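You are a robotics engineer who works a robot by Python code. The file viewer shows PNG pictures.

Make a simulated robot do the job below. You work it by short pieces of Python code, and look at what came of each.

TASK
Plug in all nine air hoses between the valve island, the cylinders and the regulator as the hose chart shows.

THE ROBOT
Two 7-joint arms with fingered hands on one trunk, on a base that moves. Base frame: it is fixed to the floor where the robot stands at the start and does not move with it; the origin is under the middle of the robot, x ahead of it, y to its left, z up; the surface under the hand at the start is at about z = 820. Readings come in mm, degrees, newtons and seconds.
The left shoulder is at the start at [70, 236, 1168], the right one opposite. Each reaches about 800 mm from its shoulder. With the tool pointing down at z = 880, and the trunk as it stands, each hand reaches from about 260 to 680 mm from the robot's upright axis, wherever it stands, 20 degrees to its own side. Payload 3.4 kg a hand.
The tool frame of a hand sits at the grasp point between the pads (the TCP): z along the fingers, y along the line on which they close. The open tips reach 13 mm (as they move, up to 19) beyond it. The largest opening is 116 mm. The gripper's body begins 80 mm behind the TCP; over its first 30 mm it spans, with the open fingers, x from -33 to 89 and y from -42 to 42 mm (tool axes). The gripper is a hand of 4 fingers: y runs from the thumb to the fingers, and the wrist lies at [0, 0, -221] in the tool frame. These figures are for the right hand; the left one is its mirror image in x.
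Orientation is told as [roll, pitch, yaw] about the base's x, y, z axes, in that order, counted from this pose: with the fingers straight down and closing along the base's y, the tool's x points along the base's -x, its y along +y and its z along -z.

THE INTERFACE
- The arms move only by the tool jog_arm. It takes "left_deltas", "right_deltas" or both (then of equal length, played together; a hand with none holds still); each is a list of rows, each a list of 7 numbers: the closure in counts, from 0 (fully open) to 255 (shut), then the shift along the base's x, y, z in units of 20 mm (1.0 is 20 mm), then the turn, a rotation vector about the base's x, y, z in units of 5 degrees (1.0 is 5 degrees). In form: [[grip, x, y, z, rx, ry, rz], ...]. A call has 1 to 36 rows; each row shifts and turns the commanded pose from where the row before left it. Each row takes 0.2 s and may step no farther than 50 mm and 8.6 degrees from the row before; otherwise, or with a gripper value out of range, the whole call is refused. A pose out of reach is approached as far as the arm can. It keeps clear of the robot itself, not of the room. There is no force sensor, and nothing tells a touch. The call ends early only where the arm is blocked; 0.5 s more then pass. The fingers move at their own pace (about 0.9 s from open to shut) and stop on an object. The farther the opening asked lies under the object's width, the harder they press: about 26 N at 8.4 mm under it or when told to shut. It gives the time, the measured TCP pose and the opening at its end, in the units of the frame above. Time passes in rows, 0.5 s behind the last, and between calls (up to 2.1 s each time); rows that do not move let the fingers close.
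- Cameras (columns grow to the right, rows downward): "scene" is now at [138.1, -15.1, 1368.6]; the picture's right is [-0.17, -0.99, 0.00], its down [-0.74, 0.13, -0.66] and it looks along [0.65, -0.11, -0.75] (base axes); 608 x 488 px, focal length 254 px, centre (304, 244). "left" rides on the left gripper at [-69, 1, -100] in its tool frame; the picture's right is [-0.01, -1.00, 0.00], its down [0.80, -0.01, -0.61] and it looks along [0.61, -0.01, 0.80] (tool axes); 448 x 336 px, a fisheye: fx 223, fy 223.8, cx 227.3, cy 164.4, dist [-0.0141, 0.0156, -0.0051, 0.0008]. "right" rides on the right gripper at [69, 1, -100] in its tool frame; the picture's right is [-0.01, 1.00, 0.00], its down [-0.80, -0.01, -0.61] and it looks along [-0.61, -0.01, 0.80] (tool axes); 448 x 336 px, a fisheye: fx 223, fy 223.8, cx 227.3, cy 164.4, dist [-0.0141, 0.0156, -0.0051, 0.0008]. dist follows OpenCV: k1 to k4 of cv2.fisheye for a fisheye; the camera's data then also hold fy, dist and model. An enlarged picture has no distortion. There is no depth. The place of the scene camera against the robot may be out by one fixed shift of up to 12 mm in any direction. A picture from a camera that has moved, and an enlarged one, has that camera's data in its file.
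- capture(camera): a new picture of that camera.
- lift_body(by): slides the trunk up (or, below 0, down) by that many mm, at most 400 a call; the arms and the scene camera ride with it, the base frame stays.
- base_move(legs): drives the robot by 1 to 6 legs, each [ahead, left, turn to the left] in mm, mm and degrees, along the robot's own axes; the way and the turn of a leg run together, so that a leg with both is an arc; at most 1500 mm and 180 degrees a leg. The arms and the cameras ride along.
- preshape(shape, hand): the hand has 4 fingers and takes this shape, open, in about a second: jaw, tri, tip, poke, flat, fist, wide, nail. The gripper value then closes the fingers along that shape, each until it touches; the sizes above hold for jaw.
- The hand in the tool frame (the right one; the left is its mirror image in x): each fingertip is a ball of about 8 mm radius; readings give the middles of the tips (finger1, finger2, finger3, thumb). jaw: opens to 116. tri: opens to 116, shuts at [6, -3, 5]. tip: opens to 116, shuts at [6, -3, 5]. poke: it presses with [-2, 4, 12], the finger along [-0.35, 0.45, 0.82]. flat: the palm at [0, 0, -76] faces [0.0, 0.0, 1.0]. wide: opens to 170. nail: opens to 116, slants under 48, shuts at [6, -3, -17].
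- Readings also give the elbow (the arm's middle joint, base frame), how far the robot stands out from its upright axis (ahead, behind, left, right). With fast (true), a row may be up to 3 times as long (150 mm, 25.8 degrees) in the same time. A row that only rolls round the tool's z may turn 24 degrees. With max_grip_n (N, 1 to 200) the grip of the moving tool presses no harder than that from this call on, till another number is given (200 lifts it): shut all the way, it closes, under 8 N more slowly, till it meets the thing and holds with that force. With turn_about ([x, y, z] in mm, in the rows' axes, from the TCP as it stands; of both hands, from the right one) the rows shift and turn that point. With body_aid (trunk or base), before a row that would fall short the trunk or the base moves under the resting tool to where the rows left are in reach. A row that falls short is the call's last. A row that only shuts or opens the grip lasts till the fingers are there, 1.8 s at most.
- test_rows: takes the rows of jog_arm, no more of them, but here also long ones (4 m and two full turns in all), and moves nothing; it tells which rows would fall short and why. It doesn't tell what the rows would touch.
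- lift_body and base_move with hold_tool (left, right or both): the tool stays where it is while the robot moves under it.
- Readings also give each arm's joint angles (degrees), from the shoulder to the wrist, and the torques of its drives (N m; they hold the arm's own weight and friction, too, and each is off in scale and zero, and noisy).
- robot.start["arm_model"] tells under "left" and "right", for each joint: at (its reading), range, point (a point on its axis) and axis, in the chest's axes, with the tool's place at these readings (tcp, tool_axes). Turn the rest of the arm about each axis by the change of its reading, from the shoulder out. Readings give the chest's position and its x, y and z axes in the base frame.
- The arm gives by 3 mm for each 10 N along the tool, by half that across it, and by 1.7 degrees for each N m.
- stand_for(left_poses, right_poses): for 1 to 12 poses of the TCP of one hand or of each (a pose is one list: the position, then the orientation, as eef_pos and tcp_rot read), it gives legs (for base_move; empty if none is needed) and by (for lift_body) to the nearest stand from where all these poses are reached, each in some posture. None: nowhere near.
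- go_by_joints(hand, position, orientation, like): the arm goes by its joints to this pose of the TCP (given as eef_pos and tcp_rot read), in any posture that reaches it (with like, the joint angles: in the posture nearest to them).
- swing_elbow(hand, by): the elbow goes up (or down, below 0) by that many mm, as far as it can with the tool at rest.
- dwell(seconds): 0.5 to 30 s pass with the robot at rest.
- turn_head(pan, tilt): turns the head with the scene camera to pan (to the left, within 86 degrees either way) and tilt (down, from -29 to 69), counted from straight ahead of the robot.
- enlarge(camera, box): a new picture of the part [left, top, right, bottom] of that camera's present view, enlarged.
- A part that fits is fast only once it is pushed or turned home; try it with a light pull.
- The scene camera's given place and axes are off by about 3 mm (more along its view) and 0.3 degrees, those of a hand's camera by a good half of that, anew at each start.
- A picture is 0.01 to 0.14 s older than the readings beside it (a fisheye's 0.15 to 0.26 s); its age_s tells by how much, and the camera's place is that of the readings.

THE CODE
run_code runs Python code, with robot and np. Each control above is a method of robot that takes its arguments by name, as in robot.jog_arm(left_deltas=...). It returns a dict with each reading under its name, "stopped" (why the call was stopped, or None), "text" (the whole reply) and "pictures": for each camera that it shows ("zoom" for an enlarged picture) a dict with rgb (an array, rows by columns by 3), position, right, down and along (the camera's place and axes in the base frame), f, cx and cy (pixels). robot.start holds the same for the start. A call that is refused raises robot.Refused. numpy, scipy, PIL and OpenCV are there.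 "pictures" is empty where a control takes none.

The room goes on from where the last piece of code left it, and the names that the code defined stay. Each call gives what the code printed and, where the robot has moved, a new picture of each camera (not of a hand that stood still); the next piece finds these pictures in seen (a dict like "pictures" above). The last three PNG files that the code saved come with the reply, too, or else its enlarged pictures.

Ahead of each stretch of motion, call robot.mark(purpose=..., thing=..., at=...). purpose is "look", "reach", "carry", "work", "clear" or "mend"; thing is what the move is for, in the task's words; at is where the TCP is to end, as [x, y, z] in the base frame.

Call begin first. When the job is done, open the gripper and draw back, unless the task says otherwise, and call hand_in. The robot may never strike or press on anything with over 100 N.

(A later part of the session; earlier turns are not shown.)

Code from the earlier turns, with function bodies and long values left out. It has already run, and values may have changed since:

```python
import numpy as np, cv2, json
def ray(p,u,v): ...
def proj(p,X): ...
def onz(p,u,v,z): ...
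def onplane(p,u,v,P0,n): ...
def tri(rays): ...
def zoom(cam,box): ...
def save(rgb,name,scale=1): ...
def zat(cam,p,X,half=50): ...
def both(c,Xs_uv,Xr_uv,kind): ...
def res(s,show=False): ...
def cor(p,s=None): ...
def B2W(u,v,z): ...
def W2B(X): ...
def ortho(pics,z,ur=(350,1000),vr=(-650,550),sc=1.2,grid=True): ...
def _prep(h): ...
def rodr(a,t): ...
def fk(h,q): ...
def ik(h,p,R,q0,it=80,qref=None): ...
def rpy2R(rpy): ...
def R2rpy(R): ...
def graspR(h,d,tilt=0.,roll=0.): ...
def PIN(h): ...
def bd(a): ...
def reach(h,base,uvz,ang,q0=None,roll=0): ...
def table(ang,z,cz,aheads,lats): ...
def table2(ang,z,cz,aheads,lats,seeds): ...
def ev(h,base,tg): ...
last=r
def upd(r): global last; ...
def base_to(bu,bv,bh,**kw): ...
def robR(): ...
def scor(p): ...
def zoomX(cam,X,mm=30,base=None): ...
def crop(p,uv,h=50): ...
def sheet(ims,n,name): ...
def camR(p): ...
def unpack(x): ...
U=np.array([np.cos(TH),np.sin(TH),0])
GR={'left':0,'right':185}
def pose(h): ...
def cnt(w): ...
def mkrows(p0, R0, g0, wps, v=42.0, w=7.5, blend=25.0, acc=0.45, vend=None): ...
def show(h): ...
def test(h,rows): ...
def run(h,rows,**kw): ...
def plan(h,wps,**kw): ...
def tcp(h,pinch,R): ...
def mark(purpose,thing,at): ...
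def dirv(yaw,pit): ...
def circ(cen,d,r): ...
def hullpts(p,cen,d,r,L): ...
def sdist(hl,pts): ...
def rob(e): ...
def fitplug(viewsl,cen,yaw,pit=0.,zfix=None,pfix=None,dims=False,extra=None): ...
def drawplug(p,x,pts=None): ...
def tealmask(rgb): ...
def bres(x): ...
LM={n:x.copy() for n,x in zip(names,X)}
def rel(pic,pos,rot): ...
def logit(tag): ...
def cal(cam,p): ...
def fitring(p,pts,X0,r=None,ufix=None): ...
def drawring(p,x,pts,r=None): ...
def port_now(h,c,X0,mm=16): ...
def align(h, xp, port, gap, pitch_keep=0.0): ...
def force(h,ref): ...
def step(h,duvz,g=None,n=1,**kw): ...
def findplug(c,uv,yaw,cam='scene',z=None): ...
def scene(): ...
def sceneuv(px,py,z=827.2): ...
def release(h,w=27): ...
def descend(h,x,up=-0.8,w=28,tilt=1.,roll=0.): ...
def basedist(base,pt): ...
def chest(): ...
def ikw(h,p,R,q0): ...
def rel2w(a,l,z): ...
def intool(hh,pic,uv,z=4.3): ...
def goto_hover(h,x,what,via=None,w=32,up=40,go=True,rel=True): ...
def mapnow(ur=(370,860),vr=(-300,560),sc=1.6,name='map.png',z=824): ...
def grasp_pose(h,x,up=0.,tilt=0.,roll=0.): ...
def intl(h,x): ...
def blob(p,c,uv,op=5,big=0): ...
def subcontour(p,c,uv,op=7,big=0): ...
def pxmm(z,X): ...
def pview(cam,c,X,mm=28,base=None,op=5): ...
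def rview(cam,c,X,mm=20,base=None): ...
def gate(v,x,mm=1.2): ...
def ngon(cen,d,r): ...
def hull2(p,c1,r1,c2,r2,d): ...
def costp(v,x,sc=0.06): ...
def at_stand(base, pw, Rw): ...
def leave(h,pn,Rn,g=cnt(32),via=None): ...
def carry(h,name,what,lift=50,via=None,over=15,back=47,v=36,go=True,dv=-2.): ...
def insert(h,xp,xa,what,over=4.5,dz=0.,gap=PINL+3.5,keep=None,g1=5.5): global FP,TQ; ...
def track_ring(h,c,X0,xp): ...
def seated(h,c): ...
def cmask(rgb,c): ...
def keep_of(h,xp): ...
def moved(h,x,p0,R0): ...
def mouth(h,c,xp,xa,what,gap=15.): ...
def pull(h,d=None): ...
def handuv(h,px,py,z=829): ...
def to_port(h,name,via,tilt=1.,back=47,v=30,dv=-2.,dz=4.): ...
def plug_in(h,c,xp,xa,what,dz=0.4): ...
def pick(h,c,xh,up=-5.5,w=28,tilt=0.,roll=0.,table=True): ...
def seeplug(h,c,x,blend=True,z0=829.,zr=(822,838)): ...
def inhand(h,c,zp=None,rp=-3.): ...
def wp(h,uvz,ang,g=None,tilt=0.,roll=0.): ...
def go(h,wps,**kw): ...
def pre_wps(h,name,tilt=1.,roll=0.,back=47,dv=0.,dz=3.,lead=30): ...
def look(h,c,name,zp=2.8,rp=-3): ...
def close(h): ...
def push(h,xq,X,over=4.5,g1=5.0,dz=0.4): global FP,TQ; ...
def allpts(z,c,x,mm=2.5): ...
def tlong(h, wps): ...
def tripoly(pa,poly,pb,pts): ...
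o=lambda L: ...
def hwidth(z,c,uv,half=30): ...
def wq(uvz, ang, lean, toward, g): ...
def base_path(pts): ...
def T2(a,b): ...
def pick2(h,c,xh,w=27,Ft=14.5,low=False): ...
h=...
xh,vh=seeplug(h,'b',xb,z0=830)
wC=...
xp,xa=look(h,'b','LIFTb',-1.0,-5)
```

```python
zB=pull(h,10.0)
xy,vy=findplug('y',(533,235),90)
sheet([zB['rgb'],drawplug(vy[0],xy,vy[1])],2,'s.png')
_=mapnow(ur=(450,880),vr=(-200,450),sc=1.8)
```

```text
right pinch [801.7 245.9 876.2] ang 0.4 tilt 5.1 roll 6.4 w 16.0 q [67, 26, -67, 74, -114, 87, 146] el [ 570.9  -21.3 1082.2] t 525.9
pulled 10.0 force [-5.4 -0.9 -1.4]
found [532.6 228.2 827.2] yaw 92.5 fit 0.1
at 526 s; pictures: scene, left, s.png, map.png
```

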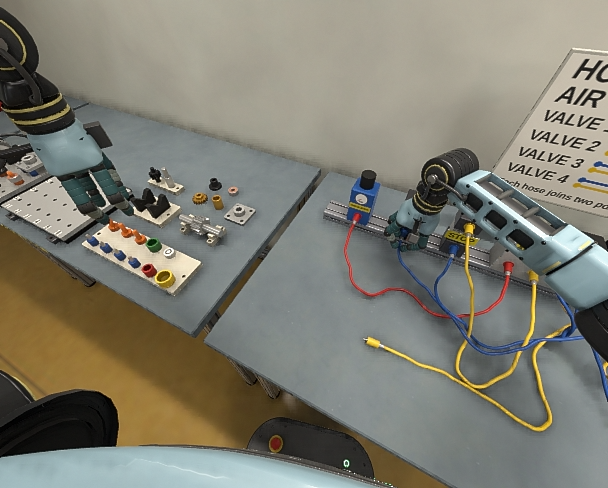

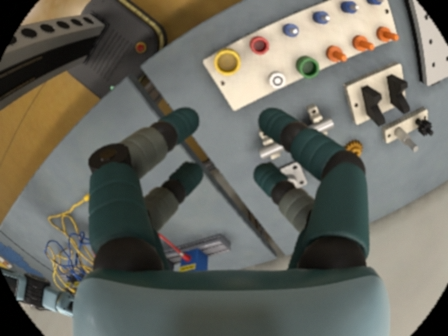

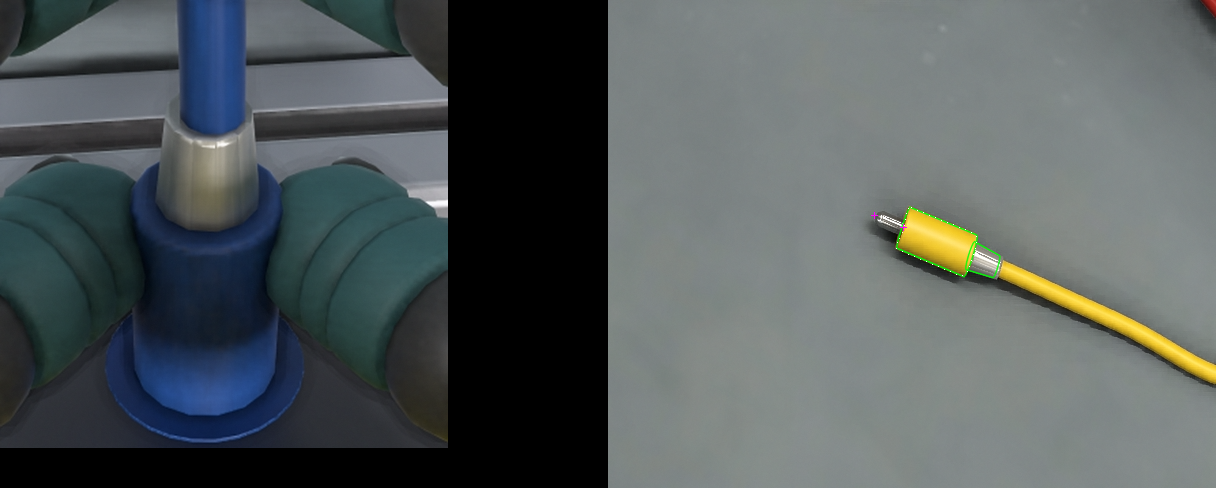

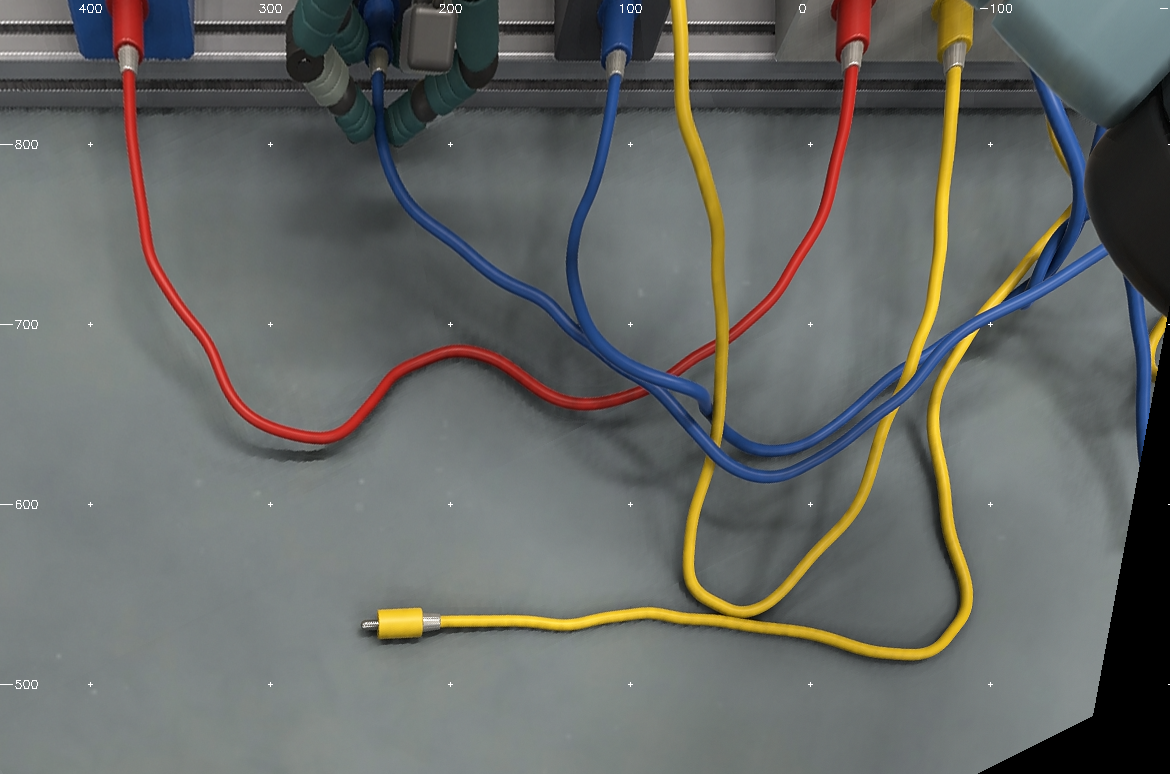

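```python
p,R=pose(h);pg,Rg=grasp_pose(h,xy,36,0);pl_,Rl=grasp_pose(h,xy,-8)
g0=GR[h];GR[h]=cnt(27)
wA=[(p+[0,0,26]-24*U,R,cnt(27)),wp(h,(700,250,930),18,cnt(28)),wp(h,(580,232,905),72,cnt(28)),(pg,Rg,cnt(28))]
t=test(h,plan(h,wA+[(pl_,Rl,cnt(27))]));print(t.split('\n')[0][:300])
wC=[wp(h,(534,232,850),92,tilt=3),wp(h,(550,275,915),84,tilt=12),wp(h,(630,320,965),58,tilt=14),wp(h,(712,295,968),25,tilt=12,roll=8),wp(h,(748,255,958),3,tilt=9,roll=12),wp(h,W2B(LM['LIFTy'])+[-47,-4,4],0,tilt=7,roll=12)]
t2=tlong(h,wA+[(pl_,Rl,cnt(26))]+wC);print(t2.split('\n')[0][:300]);GR[h]=g0
if t.startswith('every') and t2.startswith('every'):
    release(h);mark('reach','yellow hose for LIFT, second plug',pl_);go(h,wA)
    xh,vh=seeplug(h,'y',xy)
    sheet([drawplug(vh[0],xh,vh[1])],2,'s.png')
```

```text
every row is in reach
every row is in reach
right pinch [799.2 245.9 874.5] ang 0.5 tilt 4.9 roll 6.3 w 26.9 q [67, 26, -67, 74, -114, 87, 146] el [ 569.4  -22.8 1081.7] t 527.1
right pinch [533.7 224.3 865. ] ang 92.4 tilt -0.2 roll 0.0 w 26.8 q [63, 43, -80, 129, -111, 95, 95] el [ 545.7 -101.3 1075.5] t 530.8
hand sees [531.8 227.7 828.9] [93.3 -0. ] fit 0.025
  blended [531.8 227.7 829. ] [93.3 -0.1]
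at 531 s; pictures: scene, right, s.png
```

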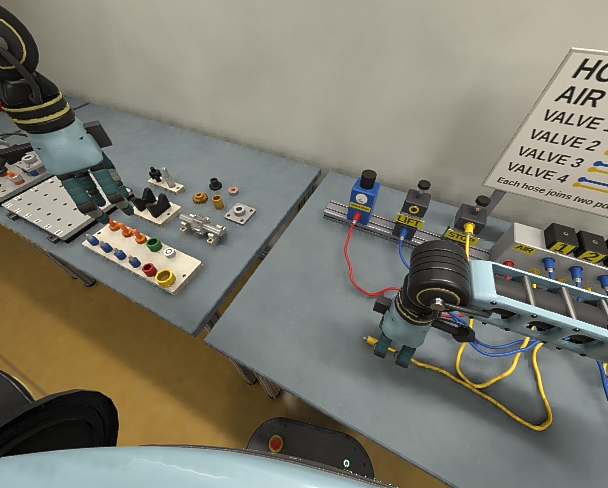

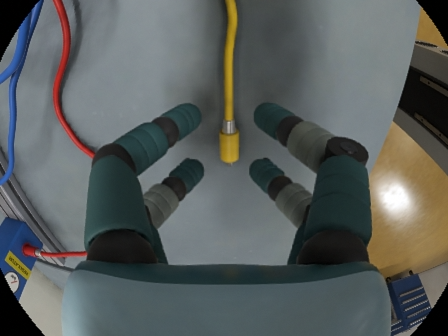

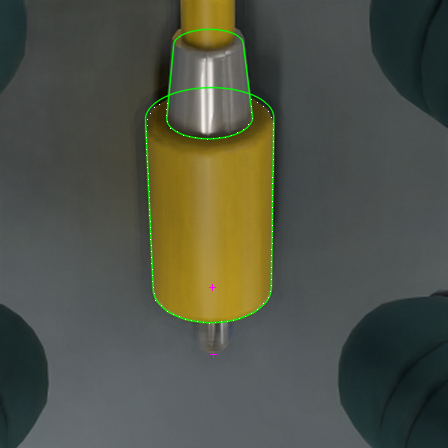

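```python
ok=pick2(h,'y',xh,w=27,Ft=15)
```

```text
right pinch [531.4 225.1 827.8] ang 93.4 tilt -0.2 roll -0.1 w 26.4 q [59, 43, -84, 126, -117, 91, 93] el [ 540.3  -98.2 1065.1] t 532.1
contact [ -0.8  -0.3 -11.9]
right pinch [530.9 225.2 827.5] ang 93.5 tilt -0.2 roll -0.1 w 28.5 q [59, 43, -84, 127, -117, 91, 93] el [ 541.2 -100.6 1062.5] t 533.0
contact [ -1.2   1.6 -13.8]
plug [532.  229.6 828.2] yaw/pit [93.   0.8] in tool [ 4.4 -1.4 -0.6] rel pitch 1.0 yaw -0.6 fit 0.045
right pinch [527.2 223.6 828.2] ang 93.7 tilt 0.1 roll 0.8 w 14.3 q [59, 43, -84, 126, -116, 91, 92] el [ 540.6  -99.9 1060.8] t 533.9
plug [522.8 228.8 828.3] yaw/pit [97.9  0.4] in tool [5.4 4.  0. ] rel pitch 0.2 yaw 4.2 fit 0.061
[[19.1, 6.8, 2.3], [-19.3, 16.2, 4.1], [-19.9, -8.2, 3.0], [19.1, -9.8, 2.0]]
at 534 s; pictures: scene, right, s.png
```

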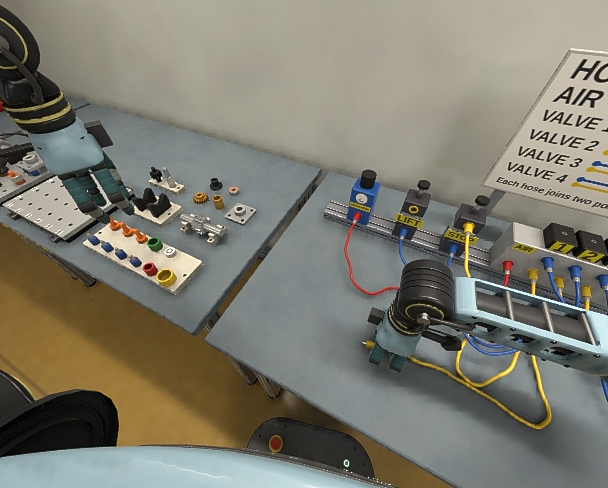

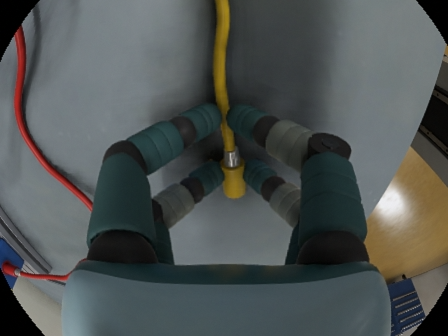

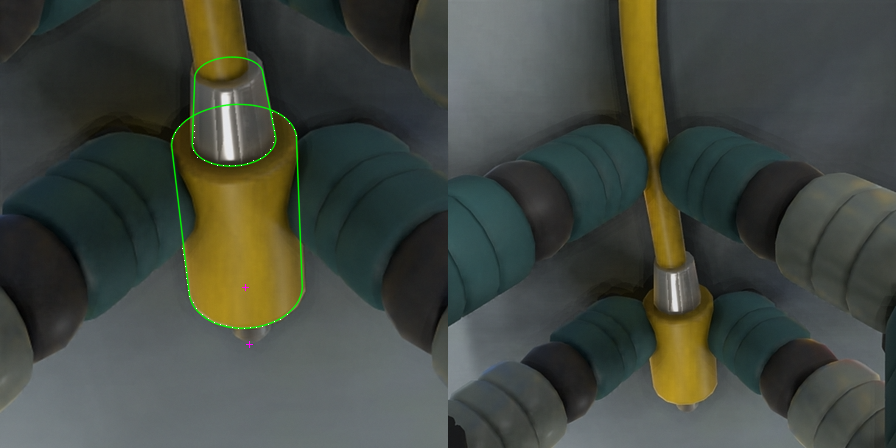

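```python
mark('carry','yellow hose, second plug to LIFT',tcp(h,LM['LIFTy']-16*U,graspR(h,U,4)))
wC=[wp(h,(529,230,850),93,tilt=3),wp(h,(548,275,915),85,tilt=12),wp(h,(630,325,965),60,tilt=14),wp(h,(712,300,968),27,tilt=12,roll=8),wp(h,(748,255,958),2,tilt=8,roll=12),wp(h,W2B(LM['LIFTy'])+[-47,-6,4],-2,tilt=5,roll=12)]
go(h,wC,v=27,w=7)
xp,xa=look(h,'y','LIFTy',2.0,0);print(last['right_fingertips'])
```

```text
right pinch [777.6 242.4 947.5] ang -3.3 tilt 4.6 roll 11.4 w 12.9 q [68, 32, -60, 86, -110, 94, 154] el [ 571.6  -43.9 1093.7] t 538.3
plug [782.5 244.4 947.3] yaw/pit [0.2 3.6] in tool [4.7 2.1 1. ] rel pitch -1.6 yaw 3.2 fit 0.056
  blended [783.  244.5 946.9] [0.1 4. ] [5.2 2.1 1.6]
port [819.4 243.5 951.6] fit 0.033
   off map [-1.9 -5.1  2.4]
[[19.1, 6.8, 2.3], [-18.8, 13.9, 3.9], [-19.2, -10.4, 2.7], [19.1, -9.8, 2.0]]
at 539 s; pictures: scene, right, s.png
```

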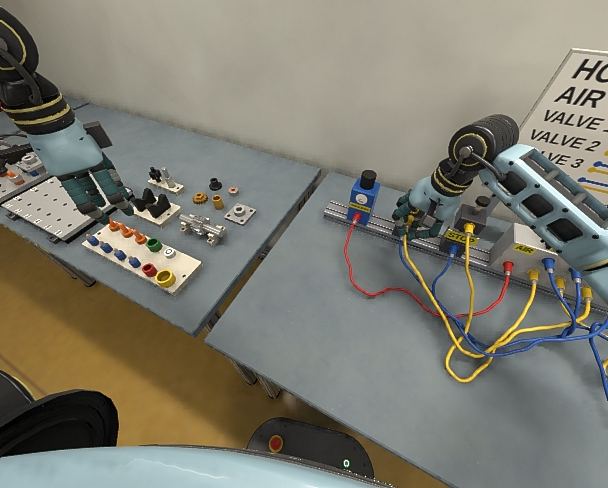

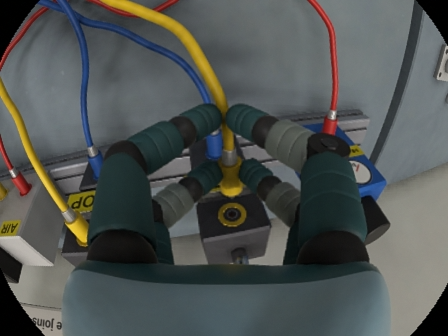

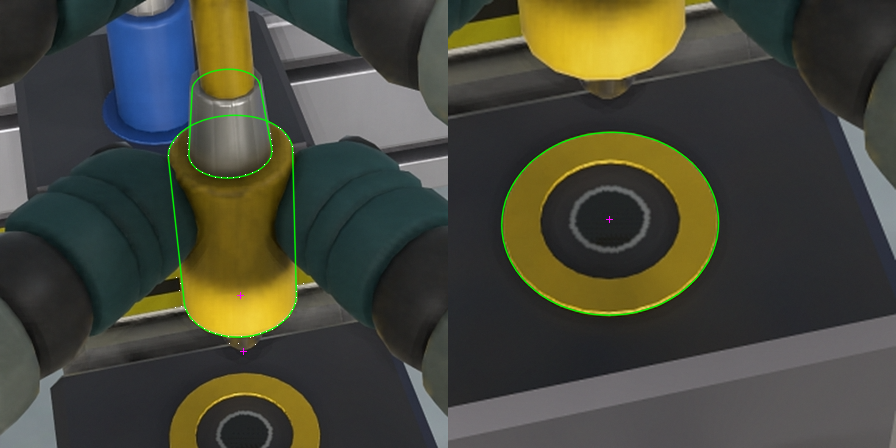

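```python
ok=plug_in(h,'y',xp,xa,'yellow hose into LIFT',dz=0.0)
```

```text
right pinch [788.5 240.9 954.6] ang -3.4 tilt 1.0 roll 11.3 w 12.9 q [71, 29, -59, 79, -107, 96, 151] el [ 576.9  -35.3 1103.2] t 540.0
ring [821.3 242.7 952.2] fit 0.019 165
front minus ring [-15.7   0.4   1.5] [0.  0.4]
right pinch [795.5 243.3 952.6] ang -3.3 tilt 0.9 roll 11.3 w 12.9 q [71, 28, -60, 76, -107, 95, 149] el [ 577.9  -29.6 1105.6] t 541.0
corr [15.7 -0.4 -1.5] entry force [ 4.9  0.9 -1.9]
right pinch [802.3 242.8 953.1] ang -3.3 tilt 0.8 roll 11.3 w 12.8 q [72, 26, -60, 72, -107, 95, 147] el [ 579.9  -24.6 1104.5] t 542.0
force [14.8  2.7 -1.2]
at 542 s; pictures: scene, right, s.png
```

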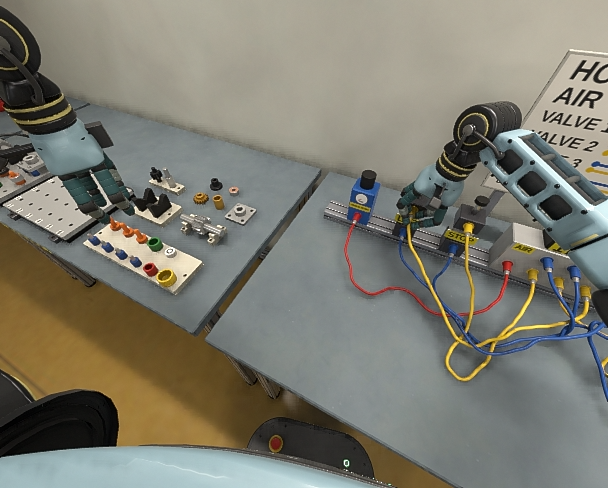

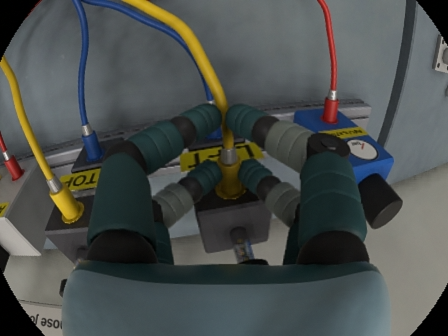

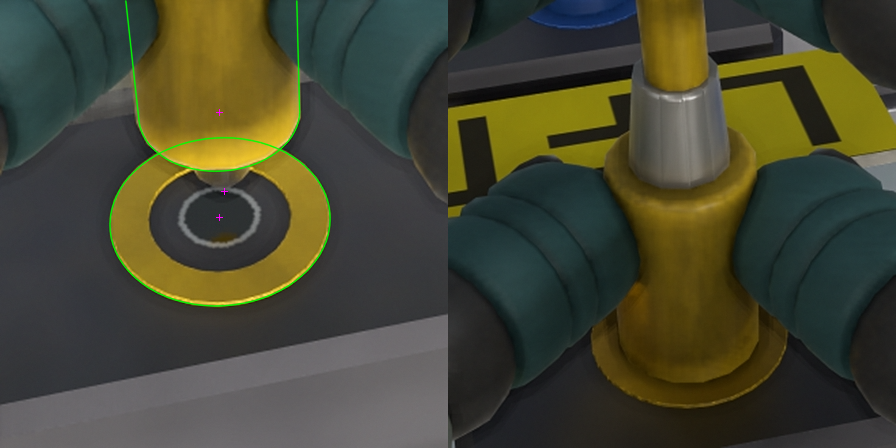

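```python
zB=pull(h,9.5);save(zB['rgb'],'g.png')
```

```text
right pinch [802.6 241.2 953.4] ang -3.3 tilt 1.2 roll 11.5 w 12.8 q [72, 28, -60, 75, -107, 95, 148] el [ 578.6  -26.8 1107.4] t 542.7
pulled 9.5 force [-3.8 -0.7 -3.7]
at 543 s; pictures: scene, left, g.png
```

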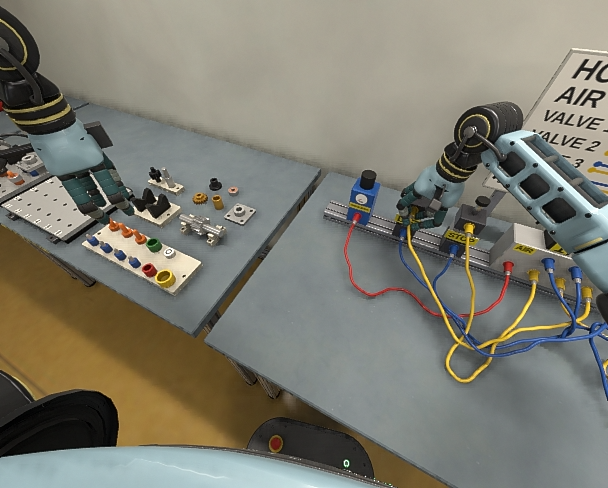

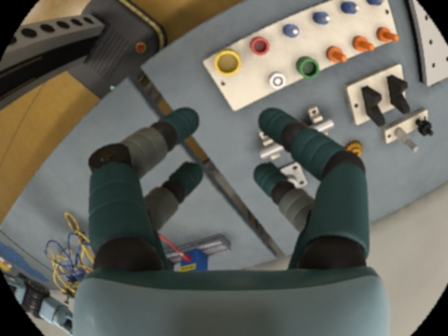

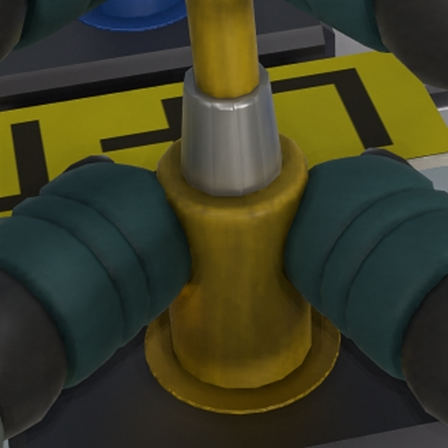

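```python
p,R=pose(h);g0=GR[h];GR[h]=cnt(27)
wR=[(p-28*R[:,2]-16*U,R,cnt(27)),wp(h,(700,200,1030),8,cnt(34),roll=4),wp(h,(610,-50,1075),30,cnt(60)),wp(h,(545,-260,1085),40,cnt(100))]
t=test(h,plan(h,wR));print(t.split('\n')[0][:200]);GR[h]=g0
if t.startswith('every'):
    release(h);mark('clear','yellow hose in LIFT',wR[-1][0]);go(h,wR)
    mark('look','all nine air hoses',pose(h)[0]);r=upd(robot.turn_head(pan=-34,tilt=46))
    ims=[]
    for n in['REG','LIFTb','LIFTy','STOPb','STOPy','AIR']:
        z=zoomX('scene',LM[n]-12*U,20);a=z['rgb'];H,W=a.shape[:2];u_,v_=proj(cal('scene',z),LM[n]-12*U+[0,0,2]);u_=int(np.clip(u_,100,W-100));v_=int(np.clip(v_,100,H-100))
        im=cv2.resize(np.ascontiguousarray(a[v_-100:v_+100,u_-100:u_+100]),(400,400),interpolation=cv2.INTER_CUBIC);cv2.putText(im,n,(5,20),0,0.7,(255,0,255),2);ims.append(im)
    sheet(ims,3,'s.png')
```

```text
every row is in reach
right pinch [801.  242.1 952. ] ang -3.4 tilt 0.9 roll 11.3 w 28.3 q [71, 28, -60, 75, -107, 95, 148] el [ 578.5  -23.7 1101.5] t 543.8
right pinch [ 542.7 -260.5 1084.4] ang 39.7 tilt -0.2 roll 0.1 w 101.9 q [68, 130, -56, 109, -71, 101, 49] el [ 229.7 -238.9 1246.4] t 548.7
at 550 s; pictures: scene, right, s.png
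```

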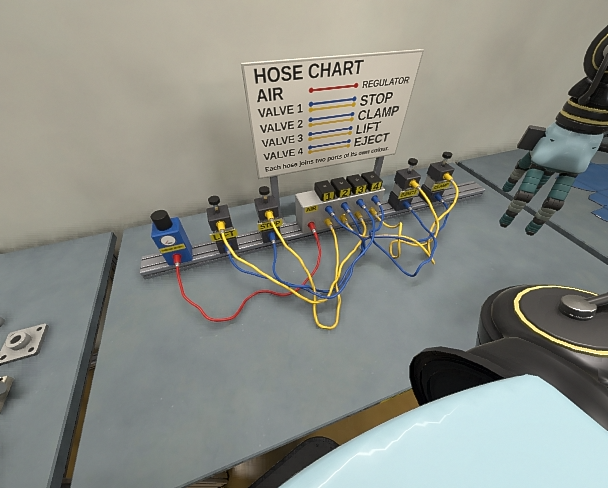

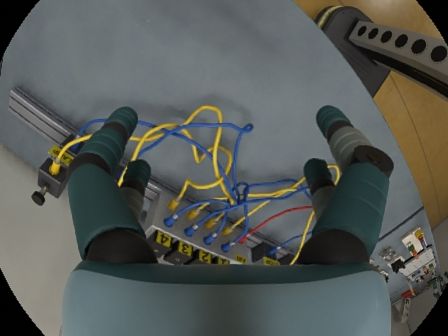

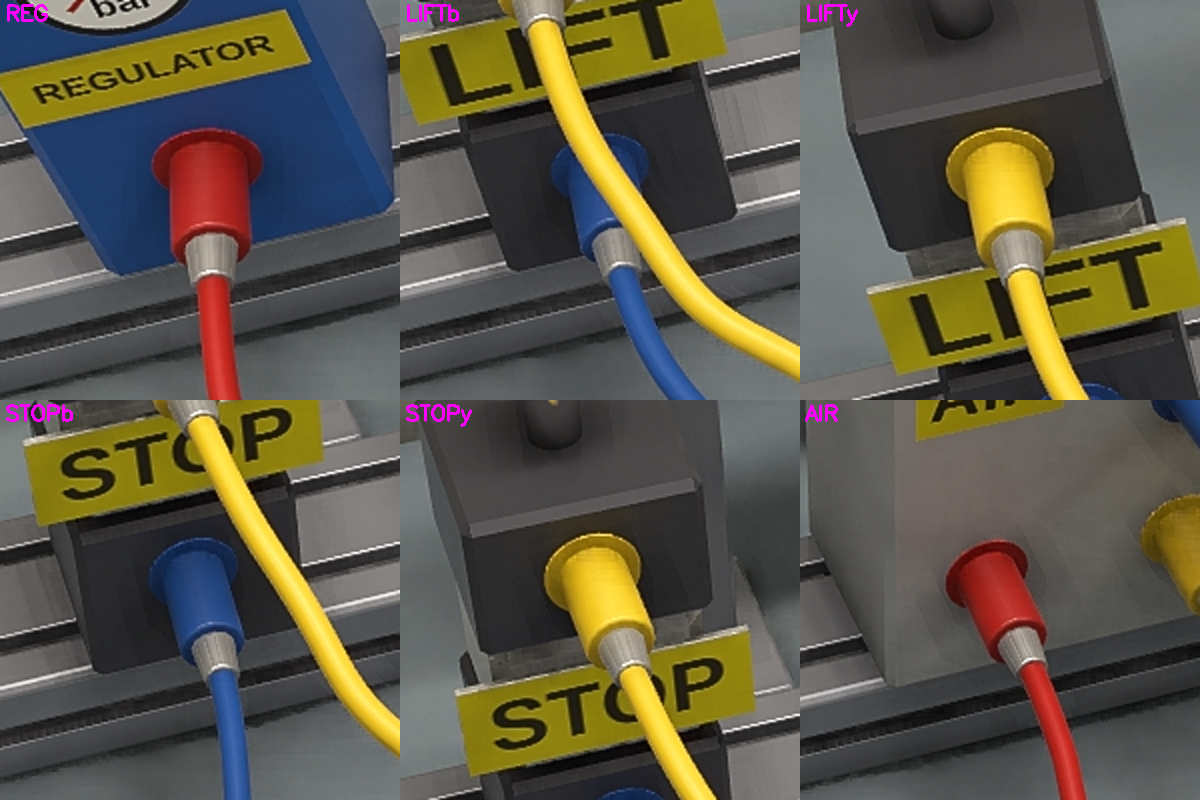

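```python
z1=zoom('scene',[300,165,402,247]);z2=zoom('scene',[375,145,477,227])
z3=zoom(h,[155,175,255,275]);z4=zoom(h,[25,115,115,205])
sheet([cv2.resize(z1['rgb'],None,fx=1.5,fy=1.5,interpolation=cv2.INTER_CUBIC),cv2.resize(z2['rgb'],None,fx=1.5,fy=1.5,interpolation=cv2.INTER_CUBIC)],2,'s.png')
z5=zoom(h,[150,90,330,270])
sheet([z3['rgb'],z4['rgb'],z5['rgb']],3,'k.png')
_=mapnow(ur=(480,1000),vr=(-620,420),sc=1.6)
```

```text
at 550 s; pictures: s.png, k.png, map.png
```

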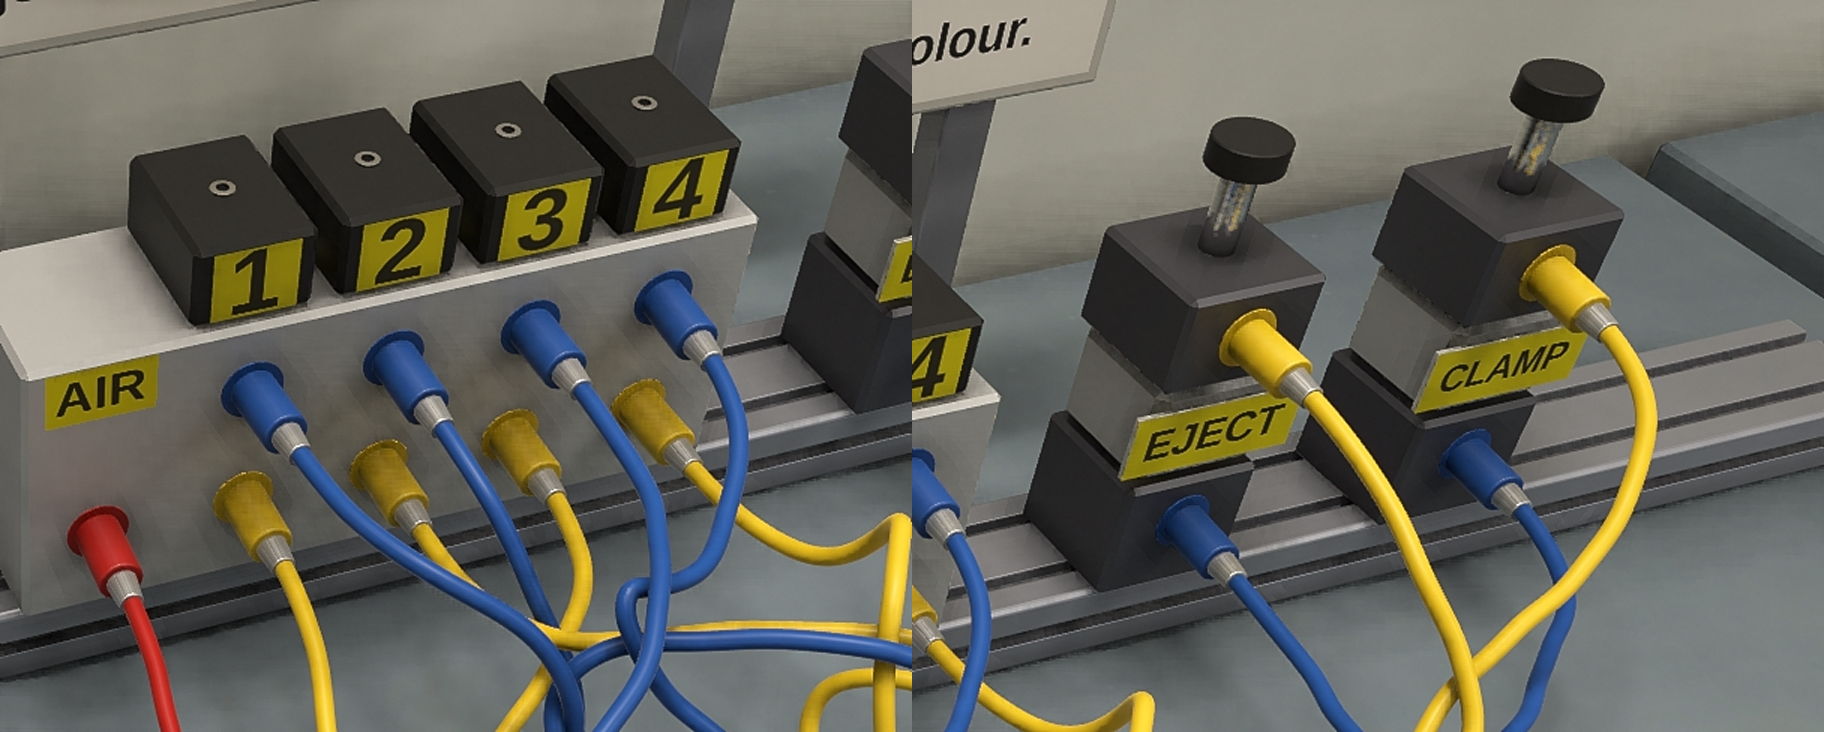

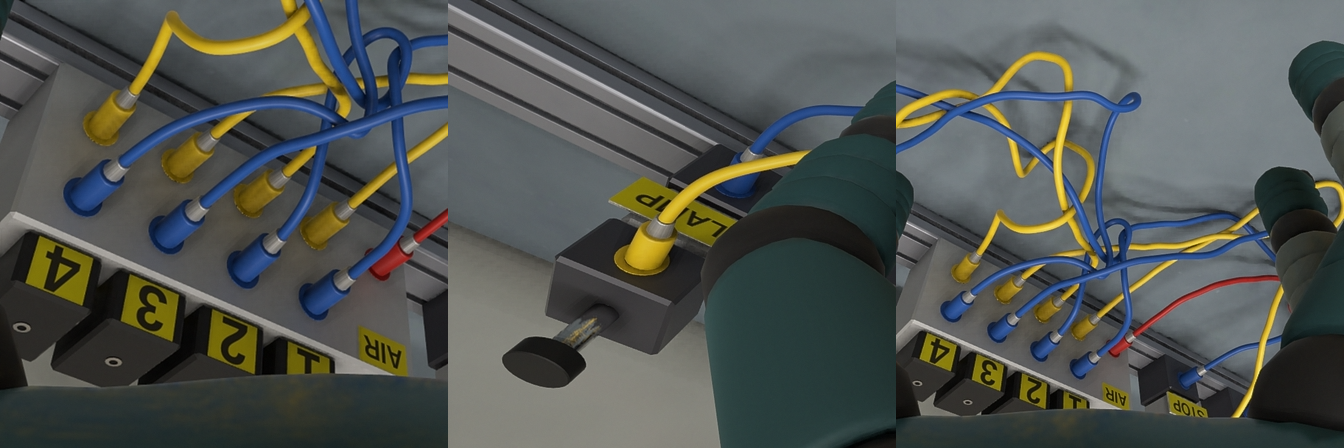

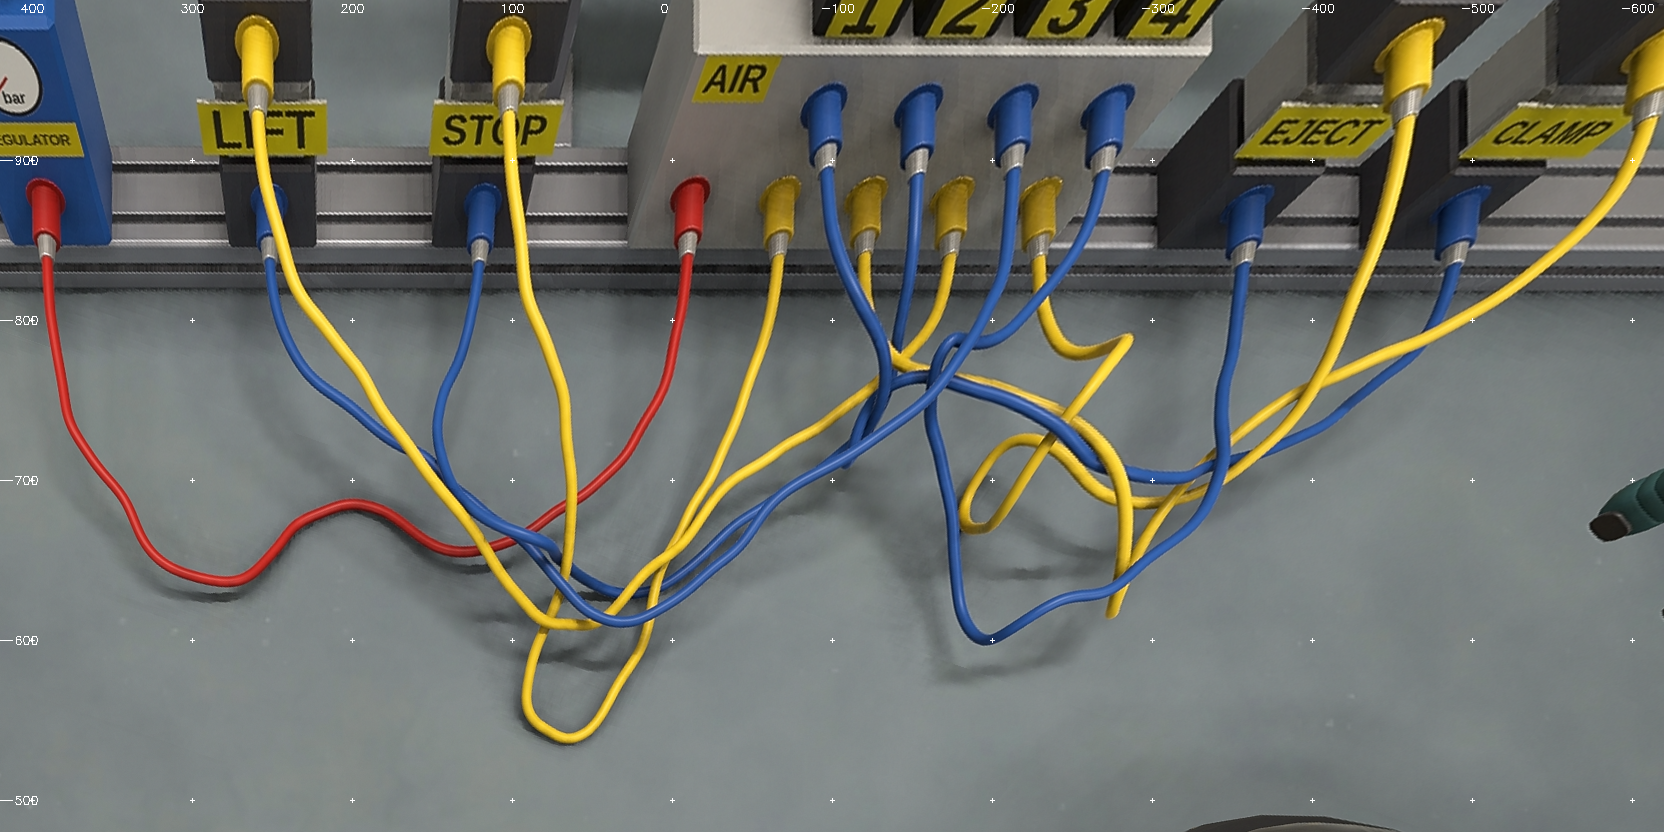

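Request:
hand_in()

```text
Handed in.
```

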